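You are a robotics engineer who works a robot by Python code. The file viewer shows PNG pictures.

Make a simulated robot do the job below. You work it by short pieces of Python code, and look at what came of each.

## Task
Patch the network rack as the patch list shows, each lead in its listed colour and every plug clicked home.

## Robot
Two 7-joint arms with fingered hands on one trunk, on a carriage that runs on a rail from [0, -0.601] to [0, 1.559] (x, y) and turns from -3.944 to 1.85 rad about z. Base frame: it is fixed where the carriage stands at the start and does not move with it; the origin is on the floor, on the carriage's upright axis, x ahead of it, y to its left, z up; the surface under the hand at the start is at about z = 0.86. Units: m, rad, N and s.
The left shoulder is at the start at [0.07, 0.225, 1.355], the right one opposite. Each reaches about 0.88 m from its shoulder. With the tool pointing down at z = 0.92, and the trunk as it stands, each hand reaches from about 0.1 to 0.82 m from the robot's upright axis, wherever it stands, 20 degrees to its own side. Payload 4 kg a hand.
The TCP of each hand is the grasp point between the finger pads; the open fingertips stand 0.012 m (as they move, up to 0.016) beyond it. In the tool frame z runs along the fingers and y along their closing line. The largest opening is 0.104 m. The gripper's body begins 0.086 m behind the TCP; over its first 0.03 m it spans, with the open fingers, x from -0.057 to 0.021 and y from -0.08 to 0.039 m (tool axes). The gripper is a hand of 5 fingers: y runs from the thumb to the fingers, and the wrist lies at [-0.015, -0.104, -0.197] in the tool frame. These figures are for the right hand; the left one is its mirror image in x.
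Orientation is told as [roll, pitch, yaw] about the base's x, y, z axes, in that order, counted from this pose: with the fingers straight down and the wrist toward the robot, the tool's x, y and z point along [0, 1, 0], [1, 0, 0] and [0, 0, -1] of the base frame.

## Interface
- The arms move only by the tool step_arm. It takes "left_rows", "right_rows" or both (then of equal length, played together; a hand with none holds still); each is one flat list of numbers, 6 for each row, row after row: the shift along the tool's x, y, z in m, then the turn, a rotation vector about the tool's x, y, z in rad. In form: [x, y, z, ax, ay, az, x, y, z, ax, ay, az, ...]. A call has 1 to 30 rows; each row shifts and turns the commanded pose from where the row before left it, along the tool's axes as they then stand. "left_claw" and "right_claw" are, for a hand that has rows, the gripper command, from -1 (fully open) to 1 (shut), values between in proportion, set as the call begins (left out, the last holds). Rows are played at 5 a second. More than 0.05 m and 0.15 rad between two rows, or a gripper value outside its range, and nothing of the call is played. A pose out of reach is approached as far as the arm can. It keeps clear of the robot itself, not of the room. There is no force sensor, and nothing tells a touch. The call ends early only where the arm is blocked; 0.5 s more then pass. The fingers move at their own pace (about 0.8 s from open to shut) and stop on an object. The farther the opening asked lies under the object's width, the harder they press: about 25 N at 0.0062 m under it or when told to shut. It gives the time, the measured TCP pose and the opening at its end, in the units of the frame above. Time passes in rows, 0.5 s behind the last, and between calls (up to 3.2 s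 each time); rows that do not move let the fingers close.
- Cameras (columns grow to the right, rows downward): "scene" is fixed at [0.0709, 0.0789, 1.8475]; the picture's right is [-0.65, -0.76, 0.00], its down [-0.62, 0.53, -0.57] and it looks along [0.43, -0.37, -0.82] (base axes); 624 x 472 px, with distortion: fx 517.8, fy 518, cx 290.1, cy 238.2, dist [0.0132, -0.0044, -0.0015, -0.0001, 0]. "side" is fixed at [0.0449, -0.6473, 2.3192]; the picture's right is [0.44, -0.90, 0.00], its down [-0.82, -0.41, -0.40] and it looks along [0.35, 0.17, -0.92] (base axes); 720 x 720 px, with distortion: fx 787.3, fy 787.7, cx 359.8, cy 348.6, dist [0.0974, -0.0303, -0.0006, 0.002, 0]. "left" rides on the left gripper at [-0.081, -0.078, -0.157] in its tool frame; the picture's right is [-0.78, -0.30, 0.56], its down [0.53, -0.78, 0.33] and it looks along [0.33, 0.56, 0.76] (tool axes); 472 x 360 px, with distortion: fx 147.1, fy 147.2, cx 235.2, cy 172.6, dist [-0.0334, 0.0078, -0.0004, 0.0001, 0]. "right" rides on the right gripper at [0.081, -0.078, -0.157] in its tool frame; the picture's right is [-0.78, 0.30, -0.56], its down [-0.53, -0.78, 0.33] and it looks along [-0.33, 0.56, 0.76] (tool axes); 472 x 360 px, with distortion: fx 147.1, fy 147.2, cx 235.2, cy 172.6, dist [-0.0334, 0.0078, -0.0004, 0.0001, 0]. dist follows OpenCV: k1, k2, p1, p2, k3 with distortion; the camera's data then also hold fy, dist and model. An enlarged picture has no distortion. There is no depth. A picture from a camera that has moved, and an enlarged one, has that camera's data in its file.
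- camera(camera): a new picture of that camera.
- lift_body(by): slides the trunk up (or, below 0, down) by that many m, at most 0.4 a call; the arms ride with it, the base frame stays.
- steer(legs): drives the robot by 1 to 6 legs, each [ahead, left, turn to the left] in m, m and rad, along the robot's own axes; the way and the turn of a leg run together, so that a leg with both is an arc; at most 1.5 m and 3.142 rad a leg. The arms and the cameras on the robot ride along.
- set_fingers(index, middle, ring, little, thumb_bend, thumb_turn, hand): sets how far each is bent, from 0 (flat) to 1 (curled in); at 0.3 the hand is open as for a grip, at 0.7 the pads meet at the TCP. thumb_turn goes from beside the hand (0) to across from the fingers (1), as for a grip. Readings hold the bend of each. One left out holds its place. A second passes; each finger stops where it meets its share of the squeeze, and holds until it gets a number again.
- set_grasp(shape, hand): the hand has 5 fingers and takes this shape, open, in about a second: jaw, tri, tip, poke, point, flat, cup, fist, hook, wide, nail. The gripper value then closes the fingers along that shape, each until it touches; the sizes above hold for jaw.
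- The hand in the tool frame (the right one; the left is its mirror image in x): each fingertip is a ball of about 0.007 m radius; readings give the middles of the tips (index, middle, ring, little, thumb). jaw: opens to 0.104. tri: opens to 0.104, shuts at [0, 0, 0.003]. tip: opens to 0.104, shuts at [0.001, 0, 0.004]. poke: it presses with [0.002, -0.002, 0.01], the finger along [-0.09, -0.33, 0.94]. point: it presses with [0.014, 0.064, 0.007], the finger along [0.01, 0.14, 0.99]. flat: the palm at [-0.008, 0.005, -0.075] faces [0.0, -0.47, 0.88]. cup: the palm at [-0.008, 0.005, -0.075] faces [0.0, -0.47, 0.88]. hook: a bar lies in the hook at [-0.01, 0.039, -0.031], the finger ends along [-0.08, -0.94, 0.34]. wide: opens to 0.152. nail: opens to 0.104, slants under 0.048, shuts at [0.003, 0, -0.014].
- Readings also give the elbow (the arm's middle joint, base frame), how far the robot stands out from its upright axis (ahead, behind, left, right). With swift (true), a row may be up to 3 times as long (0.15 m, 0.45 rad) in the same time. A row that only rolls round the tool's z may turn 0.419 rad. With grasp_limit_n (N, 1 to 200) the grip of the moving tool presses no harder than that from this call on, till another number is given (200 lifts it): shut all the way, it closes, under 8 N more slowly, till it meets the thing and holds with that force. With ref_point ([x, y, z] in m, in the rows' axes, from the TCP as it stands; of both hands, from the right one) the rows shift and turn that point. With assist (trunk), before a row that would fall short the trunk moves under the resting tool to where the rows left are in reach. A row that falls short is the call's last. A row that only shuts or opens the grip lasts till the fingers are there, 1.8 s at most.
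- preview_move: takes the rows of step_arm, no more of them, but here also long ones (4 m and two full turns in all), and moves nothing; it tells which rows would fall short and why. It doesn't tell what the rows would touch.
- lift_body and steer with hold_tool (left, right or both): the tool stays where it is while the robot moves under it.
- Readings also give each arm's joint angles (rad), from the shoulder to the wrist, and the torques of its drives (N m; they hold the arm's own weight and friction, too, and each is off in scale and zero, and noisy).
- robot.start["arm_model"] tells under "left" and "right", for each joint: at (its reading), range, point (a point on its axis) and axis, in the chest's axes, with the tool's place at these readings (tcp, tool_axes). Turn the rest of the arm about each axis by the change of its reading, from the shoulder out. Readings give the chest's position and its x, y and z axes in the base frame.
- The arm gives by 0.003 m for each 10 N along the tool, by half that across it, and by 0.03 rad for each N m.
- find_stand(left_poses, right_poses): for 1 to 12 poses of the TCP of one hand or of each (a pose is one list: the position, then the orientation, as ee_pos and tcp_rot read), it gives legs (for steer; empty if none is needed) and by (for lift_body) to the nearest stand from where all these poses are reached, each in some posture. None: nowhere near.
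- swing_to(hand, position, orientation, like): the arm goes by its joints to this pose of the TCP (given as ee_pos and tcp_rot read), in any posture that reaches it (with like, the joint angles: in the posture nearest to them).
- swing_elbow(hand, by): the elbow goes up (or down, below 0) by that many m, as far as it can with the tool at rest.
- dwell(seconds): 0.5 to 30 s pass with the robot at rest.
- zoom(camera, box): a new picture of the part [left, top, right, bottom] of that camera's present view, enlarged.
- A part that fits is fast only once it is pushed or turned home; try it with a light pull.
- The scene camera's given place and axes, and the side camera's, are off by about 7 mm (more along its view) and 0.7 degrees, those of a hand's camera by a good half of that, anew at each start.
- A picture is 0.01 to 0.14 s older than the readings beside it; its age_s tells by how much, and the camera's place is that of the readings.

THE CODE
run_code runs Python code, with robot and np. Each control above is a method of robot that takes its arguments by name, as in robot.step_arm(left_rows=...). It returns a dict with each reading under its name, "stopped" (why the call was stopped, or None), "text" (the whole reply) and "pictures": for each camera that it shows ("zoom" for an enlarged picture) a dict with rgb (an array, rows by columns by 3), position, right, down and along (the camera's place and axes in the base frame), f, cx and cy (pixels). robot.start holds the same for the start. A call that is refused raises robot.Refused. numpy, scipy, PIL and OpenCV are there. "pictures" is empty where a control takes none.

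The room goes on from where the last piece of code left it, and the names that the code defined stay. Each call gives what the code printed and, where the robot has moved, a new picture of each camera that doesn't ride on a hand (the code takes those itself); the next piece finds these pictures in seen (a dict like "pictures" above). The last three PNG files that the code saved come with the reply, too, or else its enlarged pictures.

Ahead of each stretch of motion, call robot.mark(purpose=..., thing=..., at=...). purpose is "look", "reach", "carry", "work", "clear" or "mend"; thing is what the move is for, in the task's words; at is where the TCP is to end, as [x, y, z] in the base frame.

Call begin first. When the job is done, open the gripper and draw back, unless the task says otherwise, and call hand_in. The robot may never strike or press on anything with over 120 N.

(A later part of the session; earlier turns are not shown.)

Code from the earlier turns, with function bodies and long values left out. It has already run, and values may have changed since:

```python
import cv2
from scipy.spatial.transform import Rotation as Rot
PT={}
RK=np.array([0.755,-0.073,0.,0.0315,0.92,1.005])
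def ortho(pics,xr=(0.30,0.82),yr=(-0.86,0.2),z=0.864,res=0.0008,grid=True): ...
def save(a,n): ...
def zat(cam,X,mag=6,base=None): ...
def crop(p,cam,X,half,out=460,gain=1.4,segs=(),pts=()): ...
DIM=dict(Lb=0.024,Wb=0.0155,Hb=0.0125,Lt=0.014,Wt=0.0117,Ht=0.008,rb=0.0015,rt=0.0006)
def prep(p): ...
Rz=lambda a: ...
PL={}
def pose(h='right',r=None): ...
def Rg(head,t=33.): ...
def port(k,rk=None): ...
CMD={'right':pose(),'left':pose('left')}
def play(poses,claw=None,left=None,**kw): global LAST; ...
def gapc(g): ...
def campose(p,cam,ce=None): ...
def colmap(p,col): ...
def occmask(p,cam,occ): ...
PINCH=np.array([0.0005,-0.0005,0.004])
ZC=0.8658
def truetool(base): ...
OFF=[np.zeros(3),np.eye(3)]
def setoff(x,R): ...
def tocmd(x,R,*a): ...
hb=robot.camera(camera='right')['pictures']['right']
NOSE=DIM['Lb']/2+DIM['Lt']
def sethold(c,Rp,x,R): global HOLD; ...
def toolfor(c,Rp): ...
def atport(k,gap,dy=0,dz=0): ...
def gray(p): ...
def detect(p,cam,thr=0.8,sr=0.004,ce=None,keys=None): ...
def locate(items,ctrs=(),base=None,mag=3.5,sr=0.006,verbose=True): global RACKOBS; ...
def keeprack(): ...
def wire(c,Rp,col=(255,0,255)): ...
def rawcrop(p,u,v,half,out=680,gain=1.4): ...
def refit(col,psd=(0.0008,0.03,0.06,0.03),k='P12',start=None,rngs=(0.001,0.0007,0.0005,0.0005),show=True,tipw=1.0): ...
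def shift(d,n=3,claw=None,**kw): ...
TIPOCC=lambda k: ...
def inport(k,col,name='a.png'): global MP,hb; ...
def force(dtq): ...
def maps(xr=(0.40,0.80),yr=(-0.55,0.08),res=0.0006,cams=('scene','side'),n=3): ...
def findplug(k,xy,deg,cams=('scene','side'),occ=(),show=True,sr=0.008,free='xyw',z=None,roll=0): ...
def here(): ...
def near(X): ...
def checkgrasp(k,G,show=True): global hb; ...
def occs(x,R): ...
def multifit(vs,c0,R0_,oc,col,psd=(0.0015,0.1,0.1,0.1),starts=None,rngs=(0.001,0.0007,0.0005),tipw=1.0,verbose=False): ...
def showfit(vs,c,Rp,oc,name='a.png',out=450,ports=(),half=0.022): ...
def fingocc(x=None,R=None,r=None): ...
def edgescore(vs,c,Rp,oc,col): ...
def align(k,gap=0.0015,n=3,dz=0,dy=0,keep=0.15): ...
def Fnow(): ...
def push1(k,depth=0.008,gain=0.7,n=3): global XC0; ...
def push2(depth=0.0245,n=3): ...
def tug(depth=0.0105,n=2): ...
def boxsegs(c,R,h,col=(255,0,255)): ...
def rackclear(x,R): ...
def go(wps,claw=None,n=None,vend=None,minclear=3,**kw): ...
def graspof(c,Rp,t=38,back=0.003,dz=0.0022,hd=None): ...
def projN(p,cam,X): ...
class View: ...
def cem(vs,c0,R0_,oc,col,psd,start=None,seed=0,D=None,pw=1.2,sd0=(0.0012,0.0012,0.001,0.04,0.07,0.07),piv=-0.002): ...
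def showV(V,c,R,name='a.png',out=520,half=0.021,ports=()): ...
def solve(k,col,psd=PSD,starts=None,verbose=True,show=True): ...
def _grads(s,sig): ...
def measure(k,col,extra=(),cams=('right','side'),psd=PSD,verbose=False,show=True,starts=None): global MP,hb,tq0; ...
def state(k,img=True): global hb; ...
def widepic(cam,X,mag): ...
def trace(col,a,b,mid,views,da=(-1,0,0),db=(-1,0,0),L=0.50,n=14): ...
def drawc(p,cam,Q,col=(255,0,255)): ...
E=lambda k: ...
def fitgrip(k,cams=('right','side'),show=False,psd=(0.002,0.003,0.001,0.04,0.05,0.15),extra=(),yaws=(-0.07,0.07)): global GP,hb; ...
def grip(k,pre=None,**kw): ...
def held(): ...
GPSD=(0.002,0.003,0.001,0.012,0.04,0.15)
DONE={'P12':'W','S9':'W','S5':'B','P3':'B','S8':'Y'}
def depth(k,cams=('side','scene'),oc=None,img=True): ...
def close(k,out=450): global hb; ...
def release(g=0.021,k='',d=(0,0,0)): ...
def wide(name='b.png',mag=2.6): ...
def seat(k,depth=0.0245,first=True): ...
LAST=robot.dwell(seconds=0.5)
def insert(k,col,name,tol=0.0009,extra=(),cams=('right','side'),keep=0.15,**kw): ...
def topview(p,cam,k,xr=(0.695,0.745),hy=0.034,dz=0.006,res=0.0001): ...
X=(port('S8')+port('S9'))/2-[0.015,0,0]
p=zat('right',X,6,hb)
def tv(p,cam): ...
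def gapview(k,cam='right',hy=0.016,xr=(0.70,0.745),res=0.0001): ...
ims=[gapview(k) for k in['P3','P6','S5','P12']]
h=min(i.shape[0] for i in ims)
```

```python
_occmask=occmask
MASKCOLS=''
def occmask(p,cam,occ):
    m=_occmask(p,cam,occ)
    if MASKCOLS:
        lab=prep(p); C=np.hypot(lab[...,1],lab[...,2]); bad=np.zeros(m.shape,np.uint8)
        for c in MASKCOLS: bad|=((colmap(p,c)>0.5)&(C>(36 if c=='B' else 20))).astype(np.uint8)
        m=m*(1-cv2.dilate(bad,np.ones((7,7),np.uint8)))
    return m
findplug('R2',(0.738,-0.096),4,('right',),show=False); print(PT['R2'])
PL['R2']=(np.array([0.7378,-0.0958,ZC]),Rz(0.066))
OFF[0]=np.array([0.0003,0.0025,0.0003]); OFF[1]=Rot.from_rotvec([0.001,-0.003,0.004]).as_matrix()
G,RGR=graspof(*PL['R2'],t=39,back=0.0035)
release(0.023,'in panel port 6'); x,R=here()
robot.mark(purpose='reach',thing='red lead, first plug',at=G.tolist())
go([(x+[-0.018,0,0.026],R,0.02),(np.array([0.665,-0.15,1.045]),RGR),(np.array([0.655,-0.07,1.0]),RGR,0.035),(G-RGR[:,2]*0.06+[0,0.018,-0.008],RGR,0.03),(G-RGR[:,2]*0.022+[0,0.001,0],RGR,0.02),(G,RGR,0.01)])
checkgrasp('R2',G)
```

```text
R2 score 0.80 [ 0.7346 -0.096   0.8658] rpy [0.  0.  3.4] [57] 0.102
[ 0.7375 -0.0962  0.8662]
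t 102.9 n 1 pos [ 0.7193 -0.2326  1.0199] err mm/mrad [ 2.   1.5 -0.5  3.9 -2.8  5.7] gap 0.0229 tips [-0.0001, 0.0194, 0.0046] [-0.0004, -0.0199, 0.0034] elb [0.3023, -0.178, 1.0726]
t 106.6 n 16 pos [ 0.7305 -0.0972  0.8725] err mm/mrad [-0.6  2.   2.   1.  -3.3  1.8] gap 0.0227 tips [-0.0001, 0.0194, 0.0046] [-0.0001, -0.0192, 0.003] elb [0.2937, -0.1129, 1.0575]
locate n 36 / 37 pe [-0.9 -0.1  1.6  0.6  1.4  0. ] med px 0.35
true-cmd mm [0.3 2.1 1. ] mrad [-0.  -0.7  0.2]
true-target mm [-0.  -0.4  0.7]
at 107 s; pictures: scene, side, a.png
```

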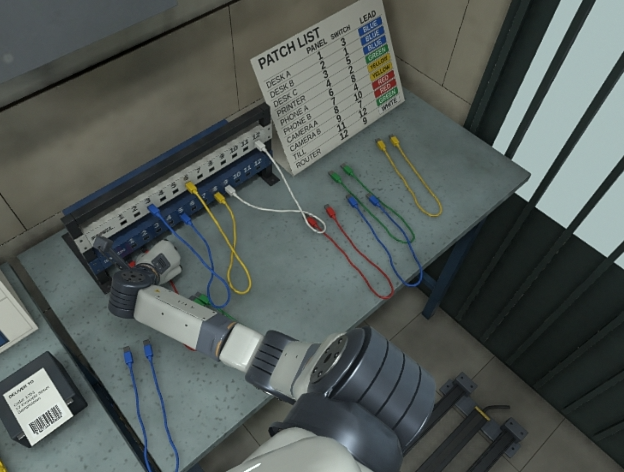

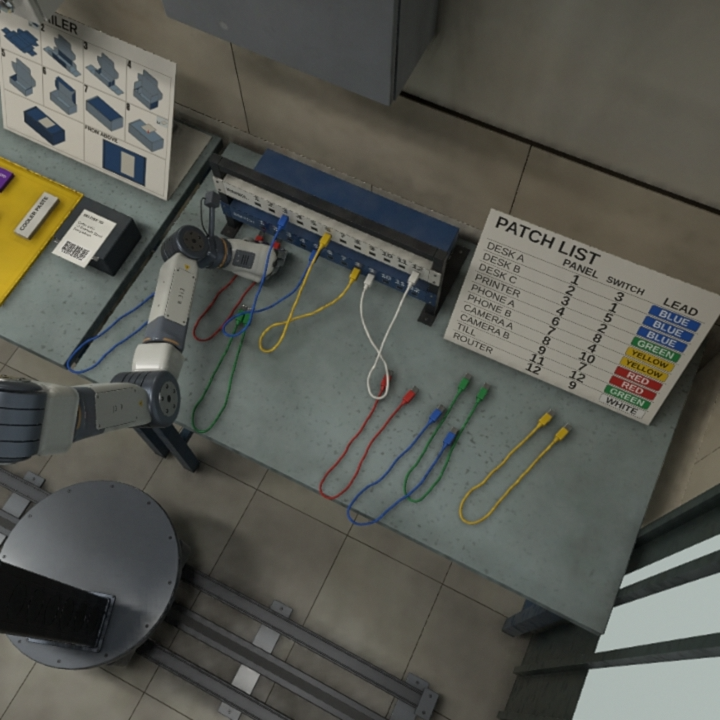

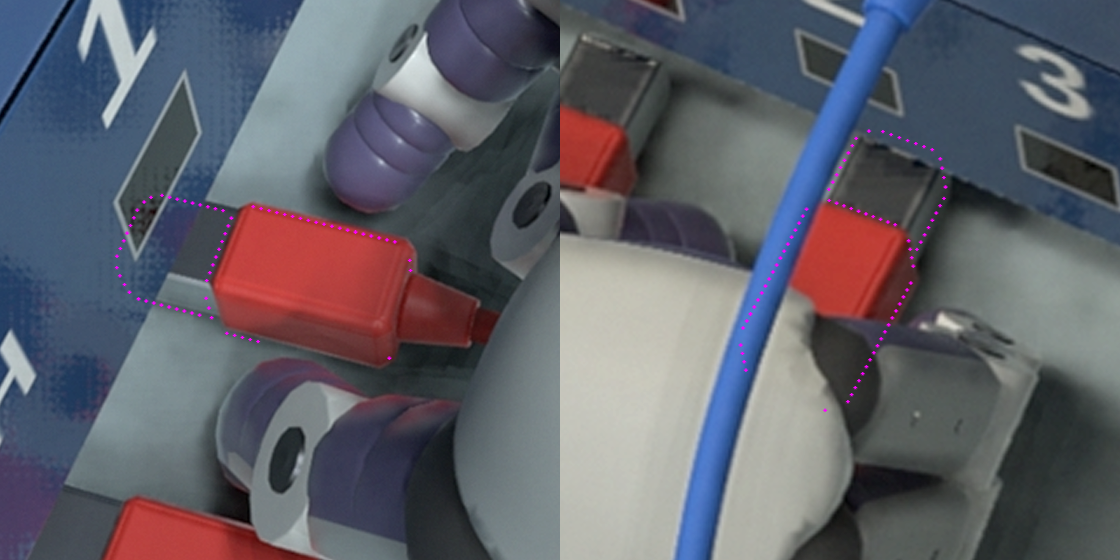

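```python
def grip(k,pre=None,lim=18,**kw):
    x,R=CMD['right']
    if pre is not None: play([(x+np.array(pre),R)])
    play([CMD['right']],claw=1.0,grasp_limit_n=lim)
    kw.setdefault('psd',GPSD); return fitgrip(k,**kw)
MASKCOLS='BY'
x,R=grip('R2',show=False); assert held()
OFF[0]=np.array([0.0012,0.002,-0.0003]); OFF[1]=Rot.from_rotvec([0.002,-0.002,0.005]).as_matrix(); x,R=here(); tg=atport('S7',0.007)
robot.mark(purpose='carry',thing='red lead to switch port 7',at=tg[0].tolist())
go([(x+[-0.015,0.003,0.01],R,0.02),(np.array([0.66,-0.075,0.905]),R,0.035),(np.array([0.60,-0.08,0.985]),R),(np.array([0.59,-0.18,1.02]),tg[1]),(np.array([0.615,-0.278,1.0]),tg[1]),(tg[0]+[-0.035,-0.016,0.014],tg[1],0.03),(tg[0]+[-0.012,-0.002,0.001],tg[1],0.015),tg+(0.01,)])
measure('S7','R'); wide()
```

```text
t 107.4 n 1 pos [ 0.7303 -0.0967  0.8726] err mm/mrad [-0.8  2.5  2.1  1.  -3.3  1.8] gap 0.0092 tips [0.0015, 0.0111, 0.0042] [0.0014, -0.0148, 0.0041] elb [0.2893, -0.1154, 1.0525]
locate n 34 / 35 pe [-0.9 -0.1  1.6  0.4  1.3 -0.1] med px 0.39
grip score 2.17 plug [ 0.7371 -0.0934  0.866 ] rpy [0.3 5.1 0.6] in tool [ 0.0012 -0.0028  0.008 ] yaw vs hand -3.0
t 111.7 n 19 pos [ 0.6988 -0.2646  0.9342] err mm/mrad [-0.1  1.9  0.3 -0.6 -0.7  5.1] gap 0.0095 tips [0.0008, 0.0097, 0.0039] [0.0012, -0.0146, 0.0032] elb [0.2334, -0.2253, 1.0557]
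locate n 38 / 38 pe [-0.2 -0.4  0.3  0.  -0.3 -0.7] med px 0.24
true-cmd mm [0.6 1.9 0.2] mrad [-1.5 -1.   4.5]
  score 2.988 nose [-7.55  2.04  3.49] rpy [-0.  -6.6  6.7] slip [ 0.4 -1.1 -0.2] [ 0.5 -6.7  6.8]
  score 2.986 nose [-7.55  2.04  3.49] rpy [-0.  -6.6  6.7] slip [ 0.4 -1.1 -0.2] [ 0.6 -6.7  6.7]
  score 2.985 nose [-7.55  2.03  3.49] rpy [-0.  -6.6  6.7] slip [ 0.4 -1.1 -0.2] [ 0.6 -6.6  6.7]
  score 2.985 nose [-7.55  2.03  3.49] rpy [-0.  -6.6  6.7] slip [ 0.4 -1.1 -0.2] [ 0.6 -6.7  6.7]
at 112 s; pictures: scene, side, a.png, b.png
```

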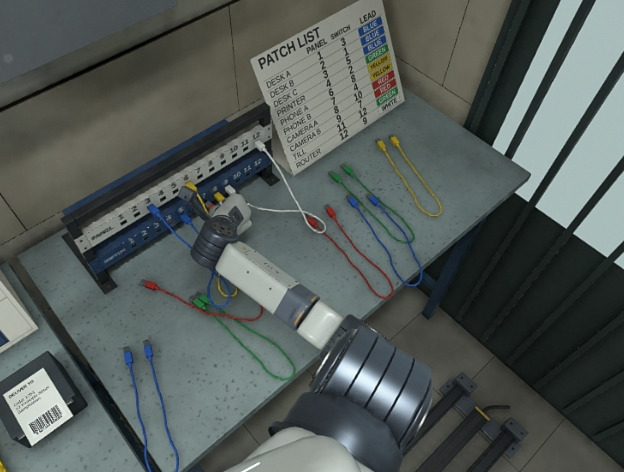

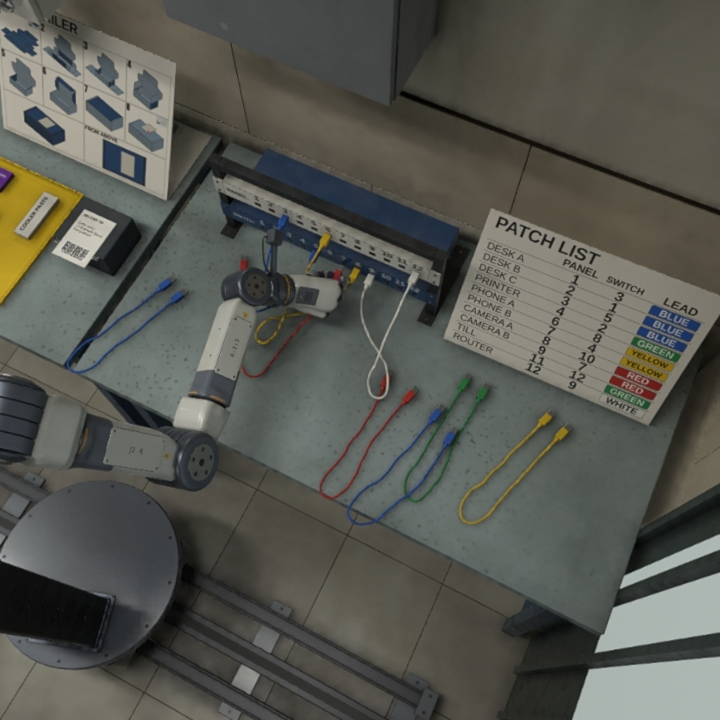

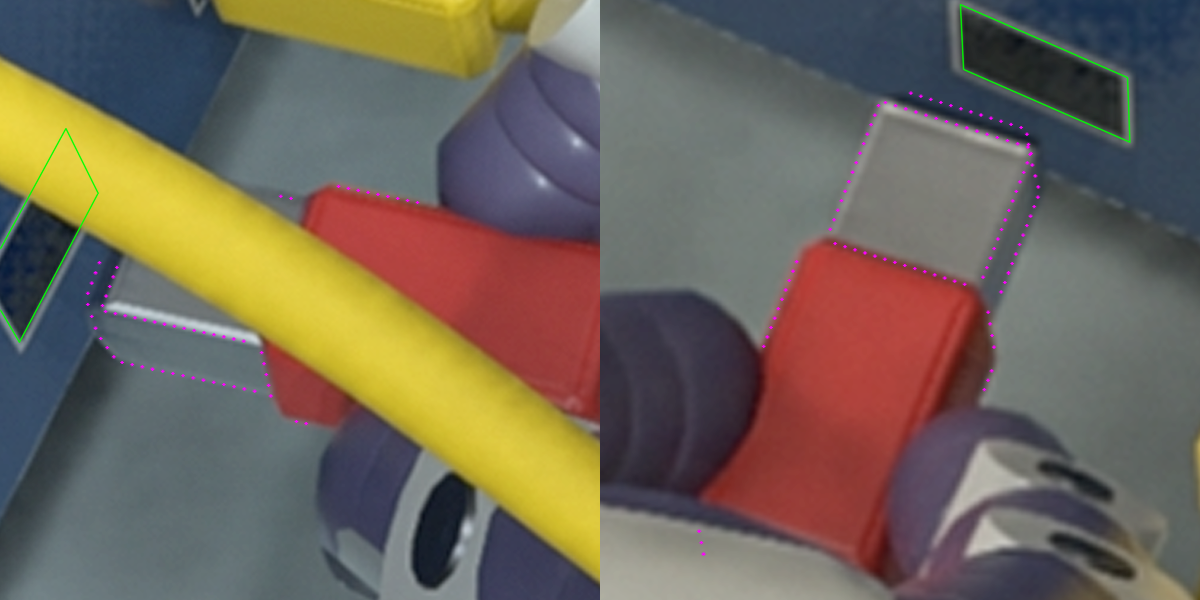

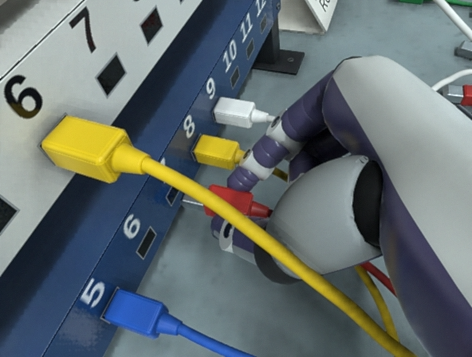

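```python
insert('S7','R','red')
MASKCOLS=''
findplug('R1',(0.68,-0.06),30,('scene',),sr=0.02)
```

```text
t 112.8 n 3 pos [ 0.7054 -0.2643  0.9338] err mm/mrad [0.4 1.  0.3 1.5 2.3 5.6] gap 0.0095 tips [0.0008, 0.0097, 0.0039] [0.0003, -0.0127, 0.003] elb [0.2641, -0.2024, 1.0589]
locate n 39 / 39 pe [-1.2 -0.6 -0.2 -0.8 -1.3  2.5] med px 0.29
true-cmd mm [0.6 0.5 0.4] mrad [3.1 1.7 5.7]
  score 2.760 nose [-1.66 -0.86  0.31] rpy [ 1.5 -0.9  2. ] slip [-0.1  0.1  0.2] [ 1.2 -0.   0.9]
  score 2.760 nose [-1.65 -0.85  0.3 ] rpy [ 1.5 -0.9  2. ] slip [-0.1  0.1  0.2] [ 1.2 -0.   0.9]
t 113.8 n 3 pos [ 0.7136 -0.2639  0.9343] err mm/mrad [-1.   0.8  1.   2.7  6.3  3.5] gap 0.0078 tips [0.0026, 0.0117, 0.0055] [-0.0016, -0.0117, 0.0012] elb [0.2686, -0.1984, 1.0618]
F [5.2 2.8 1.1]
entered [ 6.9 -0.3 -1. ]
t 115.3 n 3 pos [ 0.7218 -0.2632  0.9356] err mm/mrad [-9.3  1.5  2.6  4.7  7.2  1.5] gap 0.0074 tips [0.0015, 0.0113, 0.0046] [-0.005, -0.0114, 0.0016] elb [0.2775, -0.1941, 1.0645]
F [24.7 -1.  -4.1]
pressed [14.8  0.4  1.4]
t 116.5 n 2 pos [ 0.7178 -0.2625  0.9356] err mm/mrad [1.4 2.2 2.3 4.4 0.2 6.6] gap 0.0071 tips [0.0022, 0.011, 0.0048] [-0.0023, -0.0108, 0.0022] elb [0.2699, -0.2014, 1.0647]
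F [-4.5  1.9 -0. ]
pulled [10.9  1.4  0.7]
R1 score 0.91 [ 0.6701 -0.0577  0.8658] rpy [ 0.   0.  24.5] [84] 0.111
at 117 s; pictures: scene, side, s.png, p.png
```

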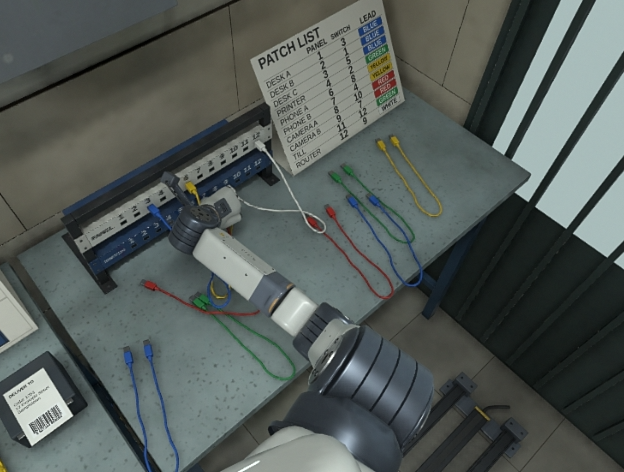

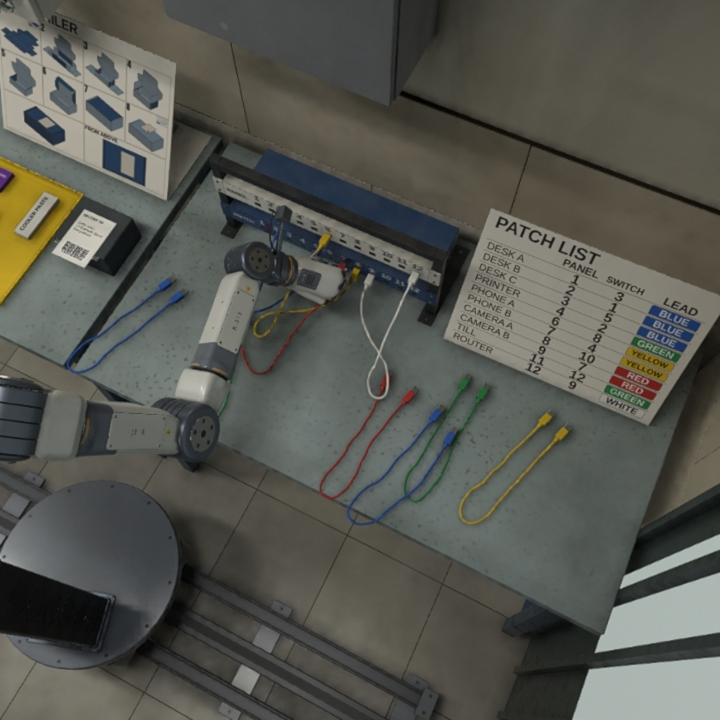

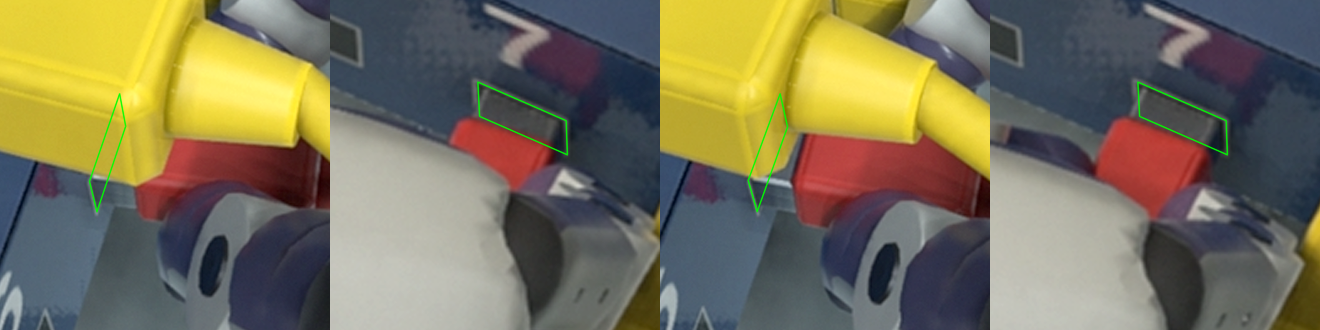

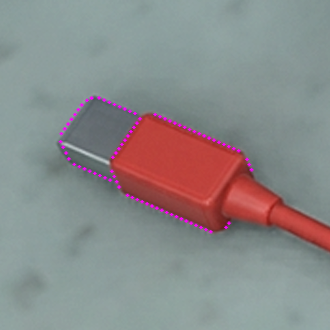

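```python
del DONE['S7']
X=port('S7')+[-0.02,-0.012,0]; p=zat('right',X,5,hb); p['_pe']=hb['_pe']; q=zat('side',X)
save(np.hstack([crop(p,'right',X,165,620),crop(q,'side',X,110,620)]),'a.png')
MASKCOLS='Y'; x,R=truetool(hb); oc=occs(x,R); Rp=Rz(RK[2]); c0=port('S7')+[-0.017,0,0]
D=dict(DIM,Lt=0.006,Ln=0.001,cn=0.0001)
sc,c,Rp,mu,V=cem([(p,'right'),(q,'side')],c0,Rp,oc,'R',(0.003,0.0004,0.0004,0.04,0.1,0.1),None,D=D,piv=0.021)
print(sc,'gap',(port('S7')-c-Rp[:,0]*0.012)*1e3,np.degrees(Rot.from_matrix(Rp).as_euler('xyz')),'in tool',R.T@(c-x),HOLD[0]); print('hand tilt',np.degrees(np.arcsin(R[0,2])),np.degrees(Rot.from_matrix(R@Rg(0,38).T).as_euler('xyz')))
```

```text
2.6735649294364214 gap [ 5.3064  0.2779 -0.5797] [0.2262 0.9504 2.5805] in tool [-0.0005 -0.0006  0.0058] [ 0.0015 -0.0021  0.0079]
hand tilt 38.02329573803386 [-0.6964 -0.092  -2.4042]
at 117 s; pictures: a.png
```

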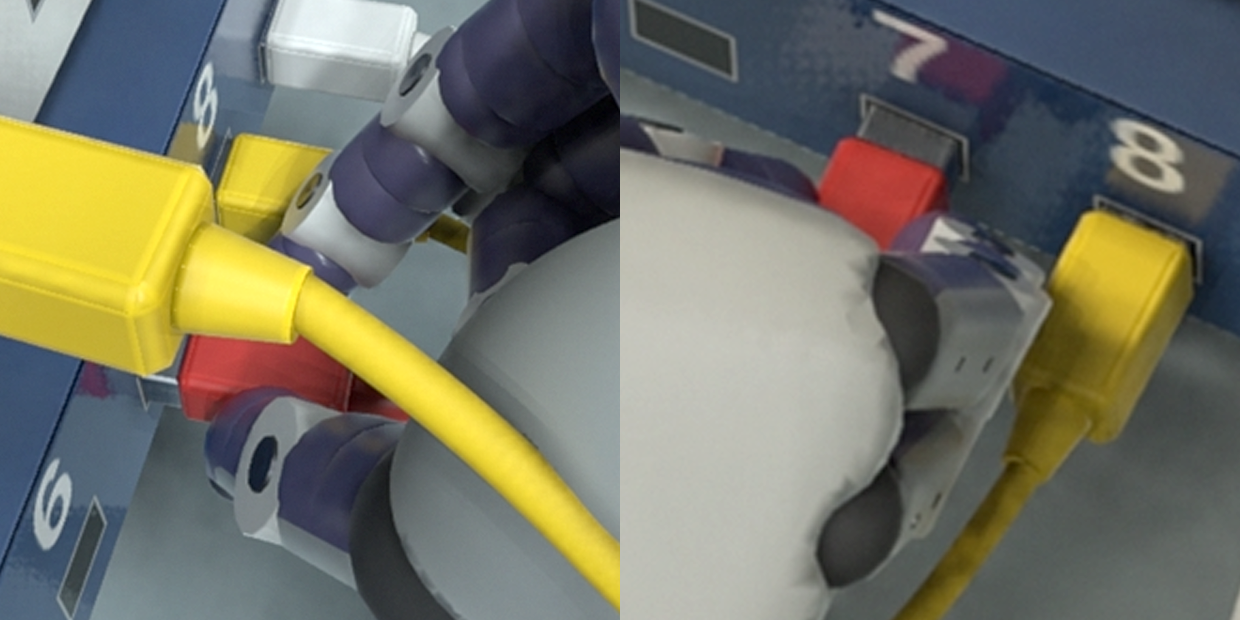

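```python
robot.mark(purpose='work',thing='press red plug home in switch port 7',at=(here()[0]+[0.008,0,0]).tolist())
play([(XC0+[0.0135,0,0],CMD['right'][1])],claw=1.0,grasp_limit_n=200)
push2(0.0275); d,im1=state('S7'); print(d); save(np.hstack(im1),'s.png')
```

```text
t 117.0 n 1 pos [ 0.7179 -0.2621  0.935 ] err mm/mrad [-2.2  2.6  1.7  1.4  0.3  6.6] gap 0.0062 tips [0.0004, 0.0108, 0.0046] [-0.0028, -0.011, 0.0024] elb [0.2726, -0.1981, 1.0663]
t 118.1 n 3 pos [ 0.7235 -0.2624  0.9356] err mm/mrad [-10.6   2.3   2.6   5.7   7.1  -1.5] gap 0.0065 tips [0.0004, 0.0108, 0.0046] [-0.0067, -0.0101, 0.0006] elb [0.2853, -0.196, 1.0661]
F [26.8 -0.6 -4.8]
[16.7968  0.9219  1.574 ]
at 118 s; pictures: scene, side, s.png
```

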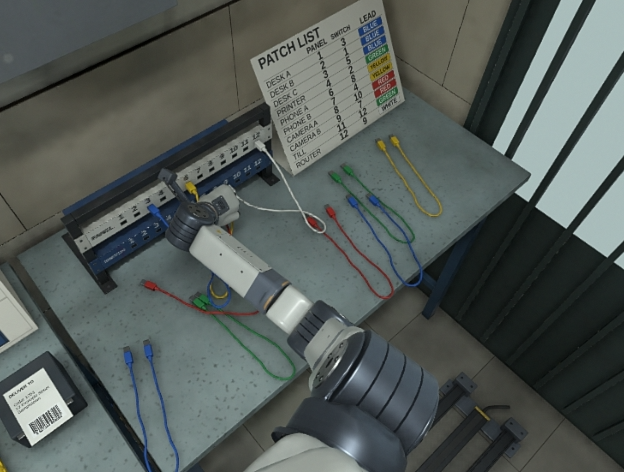

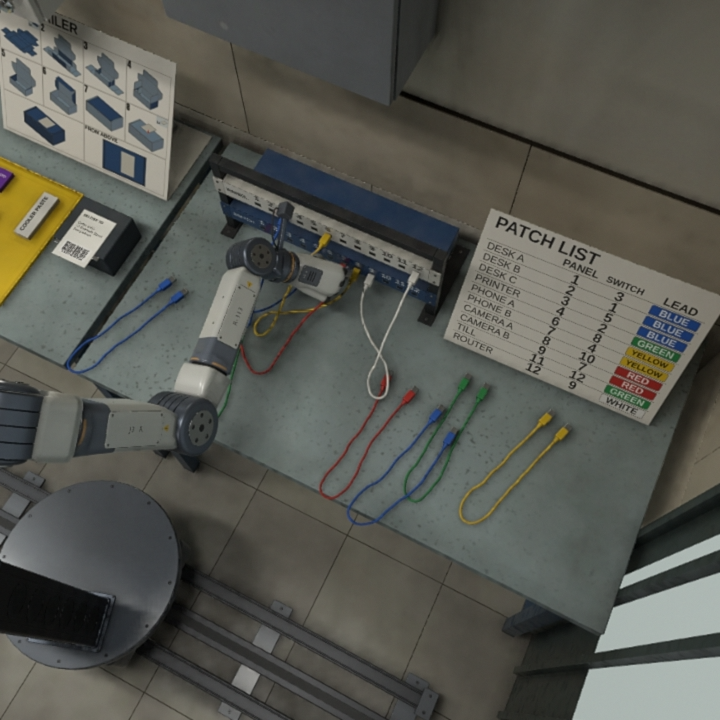

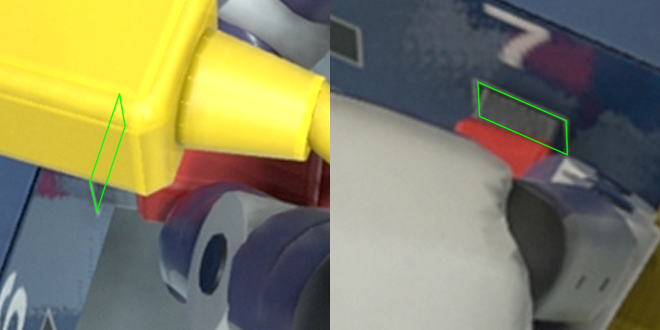

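```python
def partial(k,col,gap=0.005,name='a.png'):
    global hb
    hb=robot.camera(camera='right')['pictures']['right']; pe=locate([],near(port(k)-[0,-0.02,0]),hb,verbose=False)
    X=port(k)+[-0.014,0,0]; p=zat('right',X,6,hb); p['_pe']=pe; q=zat('side',X)
    x,R=truetool(hb); oc=occs(x,R); Rp=Rz(RK[2]); c0=port(k)+[-0.012-gap,0,0]; D=dict(DIM,Lt=max(0.0018,gap),Ln=0.001,cn=0.0001)
    sc,c,Rp,mu,V=max([cem([(p,'right'),(q,'side')],c0,Rp,oc,col,(0.003,0.0005,0.0005,0.06,0.12,0.12),st,D=D,piv=0.016+gap) for st in[None,(0.003,0,0,0,0,0),(0,0,0,0,-0.08,0.06)]],key=lambda o:o[0])
    f=port(k)-c-Rp[:,0]*0.012
    print('score %.2f'%sc,'port-front mm',np.round(f*1e3,1),'rpy',np.degrees(Rot.from_matrix(Rp).as_euler('xyz')).round(1),'centre-port',np.round((c-port(k))*1e3,1),'in tool',R.T@(c-x))
    showV(V,c-Rp[:,0]*0,Rp,name,out=520,half=0.024); return f[0]
partial('S7','R')
```

```text
Traceback (most recent call last):
  File "code77", line 11, in <module>
    partial('S7','R')
    ~~~~~~~^^^^^^^^^^
  File "code77", line 7, in partial
    sc,c,Rp,mu,V=max([cem([(p,'right'),(q,'side')],c0,Rp,oc,col,(0.003,0.0005,0.0005,0.06,0.12,0.12),st,D=D,piv=0.016+gap) for st in[None,(0.003,0,0,0,0,0),(0,0,0,0,-0.08,0.06)]],key=lambda o:o[0])
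                      ~~~^^^^^^^^^^^^^^^^^^^^^^^^^^^^^^^^^^^^^^^^^^^^^^^^^^^^^^^^^^^^^^^^^^^^^^^^^^^^^^^^^^^^^^^^^^^^^^^^^
  File "code49", line 56, in cem
    c,R=pose_(mu[None]); V=[View(p,cam,c[0],R[0],col,oc.get(cam,[]),D) for p,cam in vs]; cov=cov+np.diag((np.array(sd0)*sig/0.002)**2)
                            ~~~~^^^^^^^^^^^^^^^^^^^^^^^^^^^^^^^^^^^^^^
  File "code49", line 34, in __init__
    s.M=np.zeros((len(pts),g)); s.M[np.arange(len(pts)),s.g]=1; s.len=s.M.sum(0); s.M/=s.len; s.gk=(s.kind@s.M).round()
                                ~~~^^^^^^^^^^^^^^^^^^^^^^^^^
IndexError: arrays used as indices must be of integer (or boolean) type
at 118 s; pictures: 966_zoom.png, 967_zoom.png, 968_zoom.png
```

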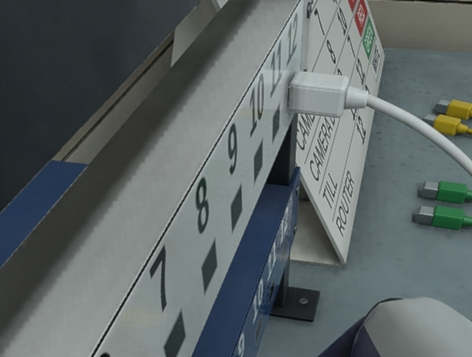

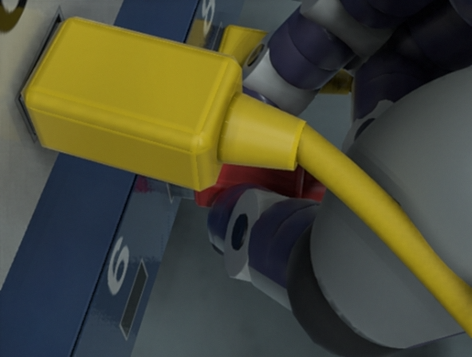

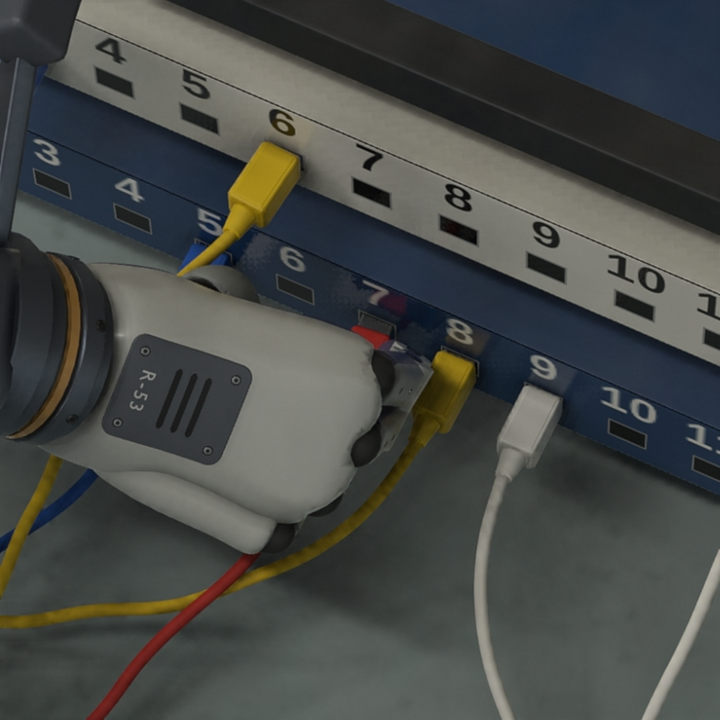

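```python
shift([0,0,0.0024],2); print(Fnow()); d,im1=state('S7'); print(d); save(np.hstack(im1),'s.png')
```

```text
t 119.0 n 2 pos [ 0.725  -0.2626  0.9362] err mm/mrad [-9.1  2.1  0.8  4.9 11.2 -1.6] gap 0.0062 tips [0.0005, 0.0106, 0.0038] [-0.0083, -0.01, 0.0008] elb [0.2832, -0.1949, 1.0669]
[26.4 -0.2 -1.1]
[17.638   1.133   2.5343]
at 119 s; pictures: scene, side, s.png
```

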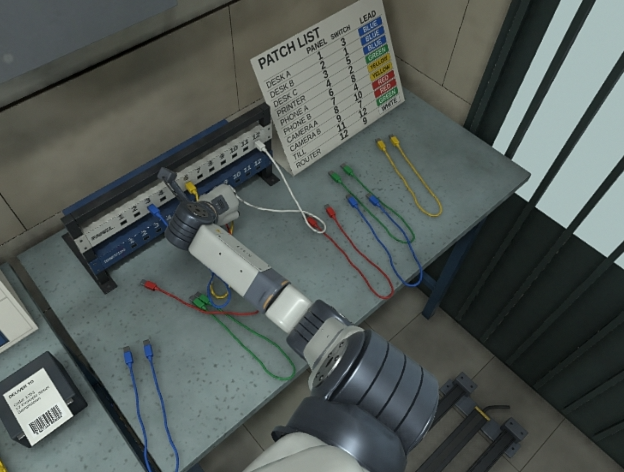

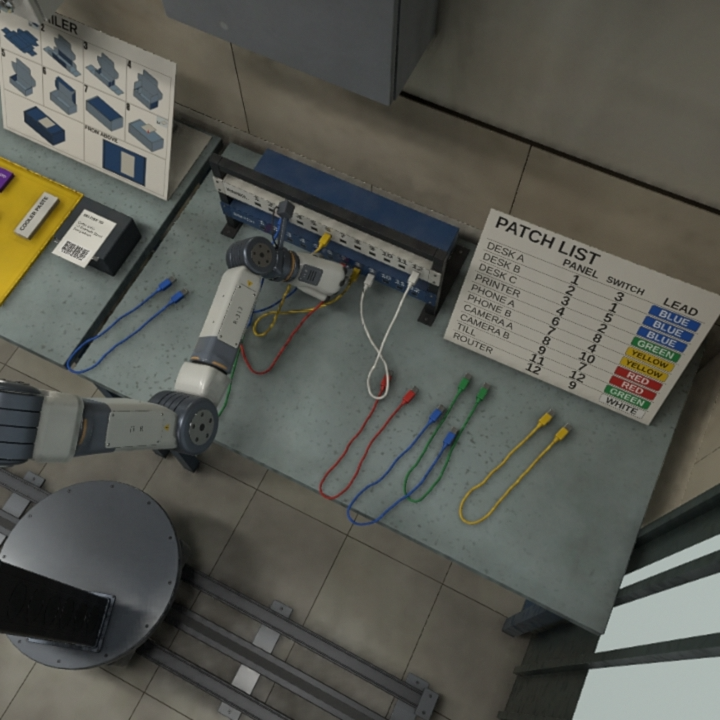

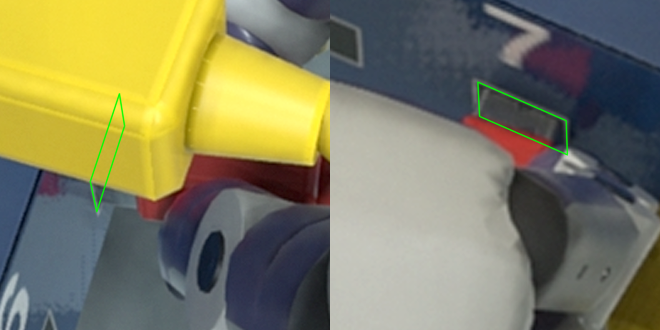

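```python
shift([0,-0.0025,-0.001],2); print(Fnow()); d,im1=state('S7'); print(d); save(np.hstack(im1),'s.png')
```

```text
t 119.7 n 2 pos [ 0.725  -0.2628  0.9359] err mm/mrad [-9.1  4.4  1.5  7.9 11.  -0.5] gap 0.0062 tips [0.0005, 0.0106, 0.0038] [-0.0083, -0.01, 0.0008] elb [0.2855, -0.1909, 1.0633]
[24.9 -3.2 -2.7]
[17.6114  1.0219  2.2769]
at 120 s; pictures: scene, side, s.png
```

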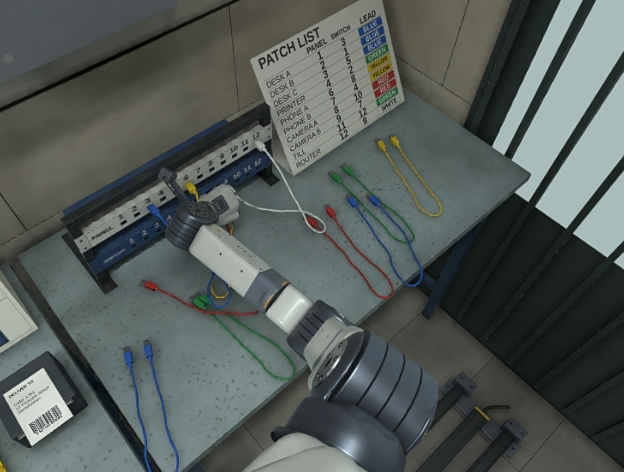

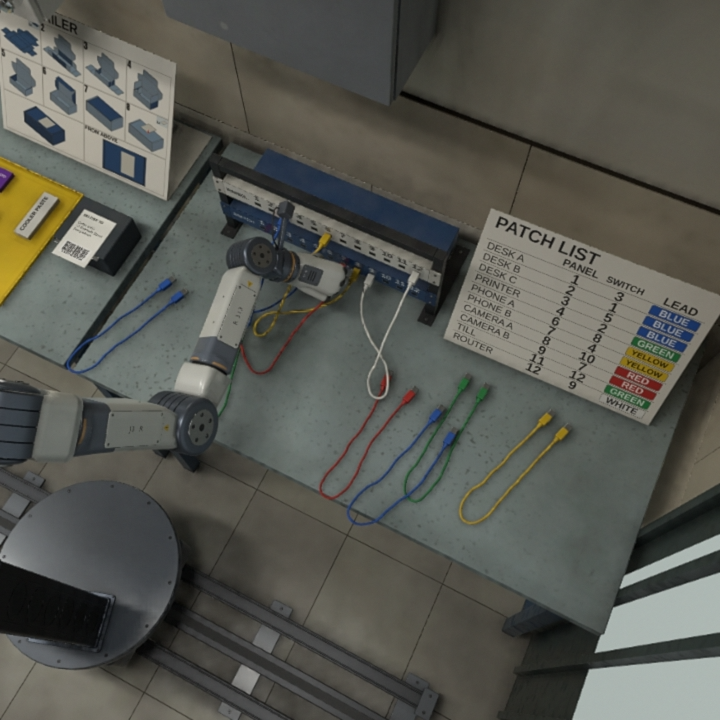

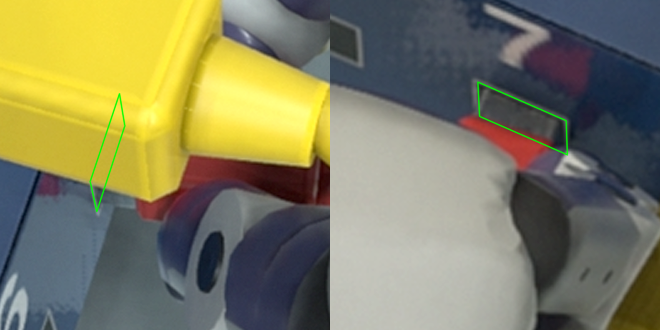

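```python
shift([0,0.0052,0],3); print(Fnow()); d,im1=state('S7'); print(d); save(np.hstack(im1),'s.png')
```

```text
t 120.6 n 3 pos [ 0.7252 -0.2623  0.936 ] err mm/mrad [-8.9 -0.3  1.6  4.8  9.2 -2.5] gap 0.0061 tips [0.0009, 0.0122, 0.0055] [-0.0069, -0.0101, 0.0009] elb [0.2837, -0.1942, 1.0671]
[25.6  2.1 -2.7]
[17.8601  1.4679  2.3339]
at 121 s; pictures: scene, side, s.png
```

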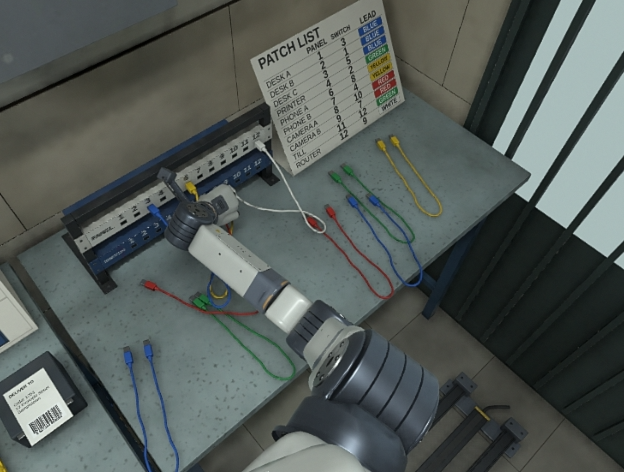

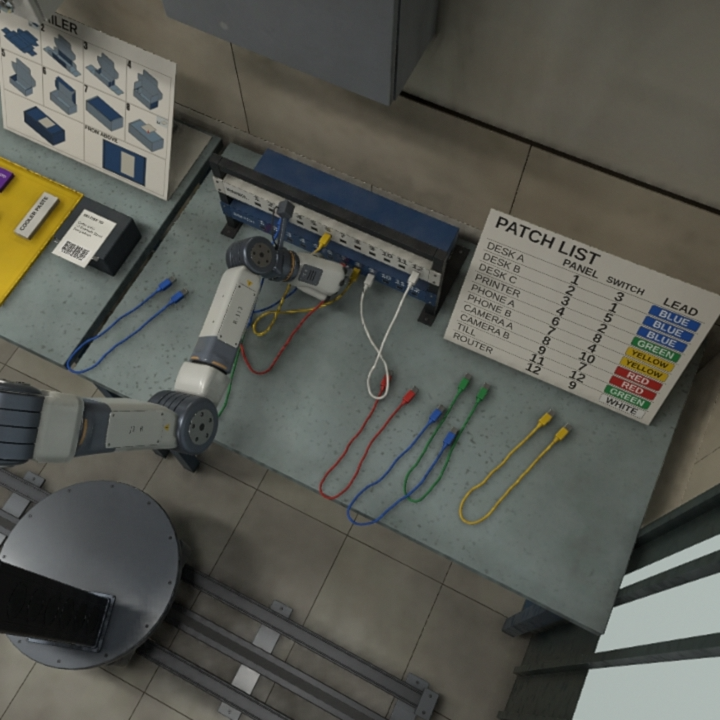

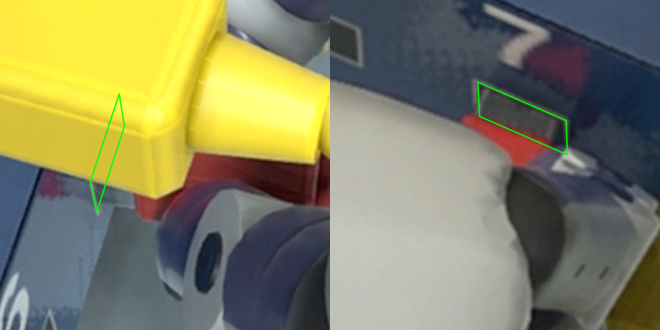

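```python
robot.mark(purpose='mend',thing='regrip red plug in switch port 7',at=(port('S7')-[0.026,0,0]).tolist())
R=CMD['right'][1]; shift(XC0+[0.013,0.0003,0.0005]-CMD['right'][0],2)
play([(CMD['right'][0]+[0,0.001,0],R)],claw=gapc(0.016))
OFF[0]=np.array([0.0008,0.0015,0.0]); OFF[1]=Rot.from_rotvec([0.002,-0.001,0.005]).as_matrix()
g=port('S7')+[-0.0053-0.012-0.0055,0.0006,0.0005]; RG2=Rg(0.0,54); G=g-RG2@PINCH
go([(G,RG2,0.01)],n=4)
MASKCOLS='Y'; partial('S7','R',0.005); x,R=truetool(hb); print('true-target',(x-G)*1e3); wide()
```

```text
t 121.4 n 2 pos [ 0.7208 -0.2619  0.9346] err mm/mrad [1.2 2.5 0.8 3.4 1.2 4.6] gap 0.0059 tips [0.0021, 0.0107, 0.0055] [-0.0051, -0.0104, 0.0019] elb [0.2769, -0.196, 1.0619]
t 122.0 n 1 pos [ 0.721  -0.2609  0.9341] err mm/mrad [1.4 2.5 0.3 6.6 5.1 6.5] gap 0.0134 tips [0.0012, 0.0135, 0.004] [-0.0014, -0.0136, 0.0034] elb [0.2769, -0.196, 1.0619]
t 123.4 n 4 pos [ 0.7127 -0.2592  0.9313] err mm/mrad [1.1 3.5 0.3 2.  0.5 4.8] gap 0.0168 tips [-0.0001, 0.0157, 0.0041] [-0.0002, -0.0153, 0.003] elb [0.2276, -0.2063, 1.0503]
score 3.07 port-front mm [ 4.2 -0.1  0.4] rpy [-0.6 -1.8  2.5] centre-port [-16.1  -0.4  -0.8] in tool [0.0033 0.0016 0.0099]
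true-target [ 0.2419  1.1222 -0.1317]
at 123 s; pictures: scene, side, a.png, b.png
```

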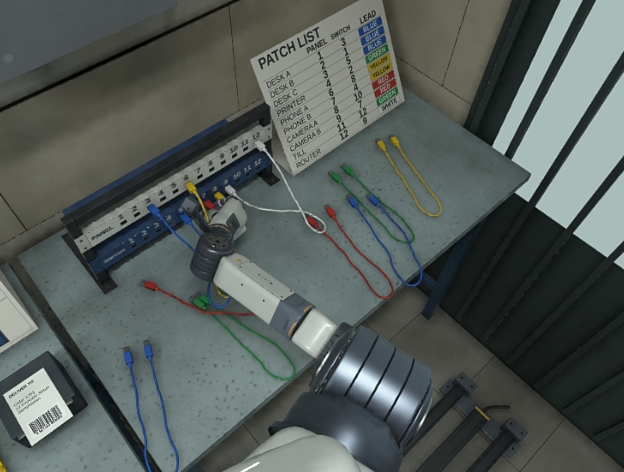

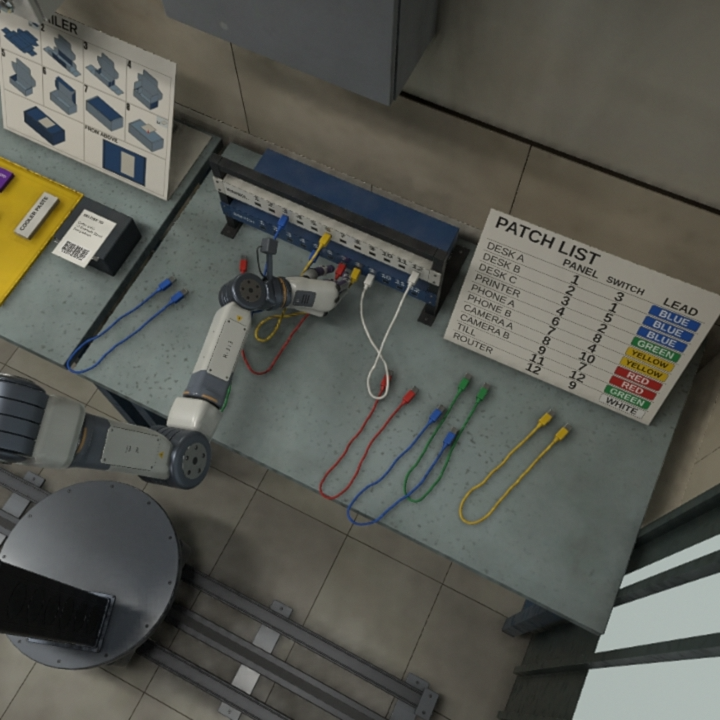

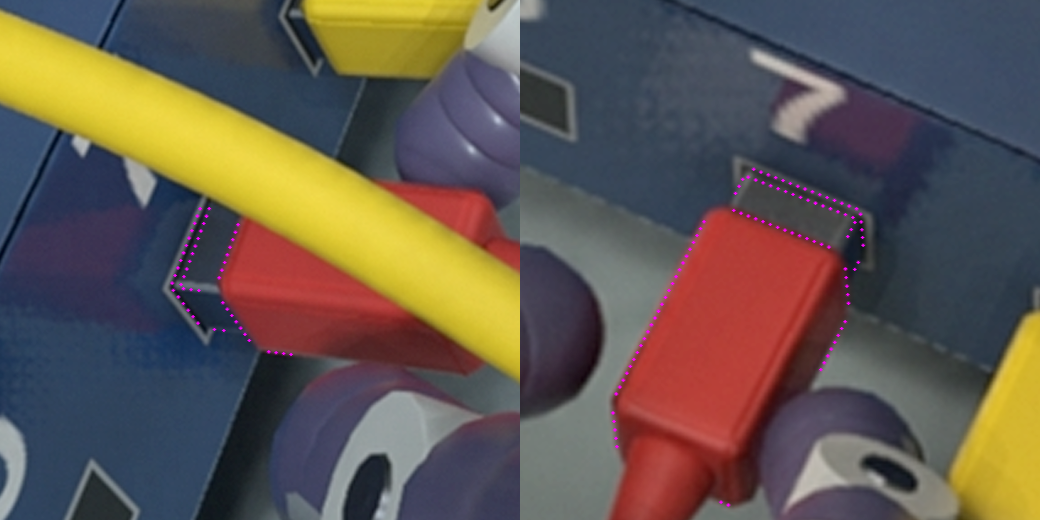

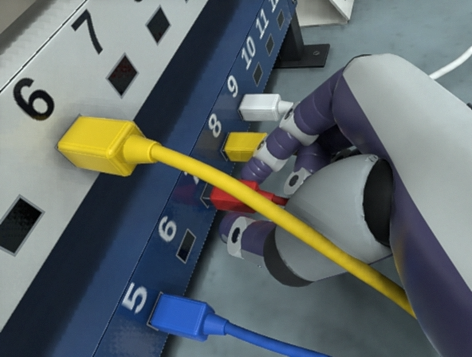

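```python
print(here()); print(OFF); print(DONE)
```

```text
(array([ 0.7124, -0.2612,  0.931 ]), array([[ 0.5878, -0.    ,  0.809 ],
       [-0.    , -1.    ,  0.    ],
       [ 0.809 , -0.    , -0.5878]]))
[array([0.0008, 0.0015, 0.    ]), array([[ 1.   , -0.005, -0.001],
       [ 0.005,  1.   , -0.002],
       [ 0.001,  0.002,  1.   ]])]
{'P12': 'W', 'S9': 'W', 'S5': 'B', 'P3': 'B', 'S8': 'Y', 'P6': 'Y'}
at 123 s; pictures: none, as the robot has not moved
```

```python
print(PINCH,NOSE,HOLD,MASKCOLS,XC0,CMD['right'][0],pose()[0])
print(partial('S7','R',0.004))
print(LAST['right_fingertips'])
```

```text
[ 0.0005 -0.0005  0.004 ] 0.025300000000000003 (array([ 0.0015, -0.0021,  0.0079]), array([[ 0.7947, -0.0391,  0.6058],
       [-0.0794, -0.996 ,  0.0399],
       [ 0.6018, -0.0798, -0.7946]])) Y [ 0.7066 -0.2647  0.9333] [ 0.7116 -0.2627  0.931 ] [ 0.7127 -0.2592  0.9313]
score 3.10 port-front mm [ 8.4  0.2 -0.8] rpy [ 2.6 14.1  6.8] centre-port [-19.9  -1.6   3.8] in tool [0.0048 0.0028 0.0041]
0.008371438284721628
[[-0.0001, 0.0157, 0.0041], [-0.0081, -0.004, -0.0481], [-0.0254, -0.0065, -0.0547], [-0.036, -0.0094, -0.0623], [-0.0002, -0.0153, 0.003]]
at 123 s; pictures: a.png
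```

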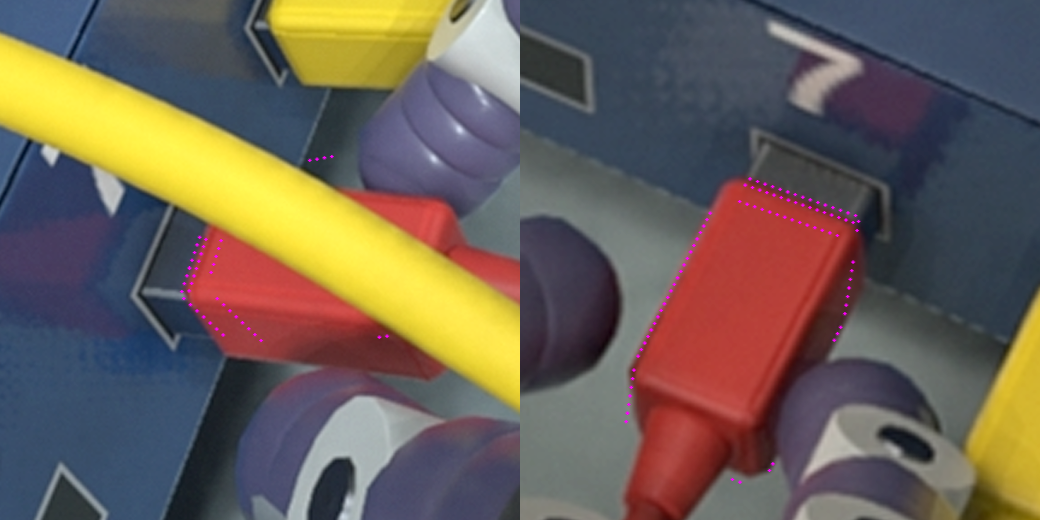

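```python
robot.mark(purpose='mend',thing='red plug in switch port 7',at=(here()[0]+[0.017,-0.0015,-0.0007]).tolist())
shift([0.0015,-0.0015,-0.0007],1)
play([CMD['right']],claw=1.0,grasp_limit_n=22)
tq0=np.array(LAST['right_joint torques']); XC0=CMD['right'][0].copy()
save(close('S7'),'c.png')
```

```text
t 124.1 n 1 pos [ 0.7137 -0.2609  0.931 ] err mm/mrad [0.6 3.3 0.7 2.  0.5 3.8] gap 0.0164 tips [0.0006, 0.0143, 0.0042] [-0.0002, -0.0153, 0.003] elb [0.228, -0.2083, 1.048]
t 125.3 n 1 pos [ 0.7142 -0.2613  0.9308] err mm/mrad [1.1 2.9 0.5 2.  0.5 3.8] gap 0.011 tips [0.0009, 0.0128, 0.0041] [0.0003, -0.0102, 0.0026] elb [0.232, -0.2064, 1.0491]
at 125 s; pictures: scene, side, c.png
```

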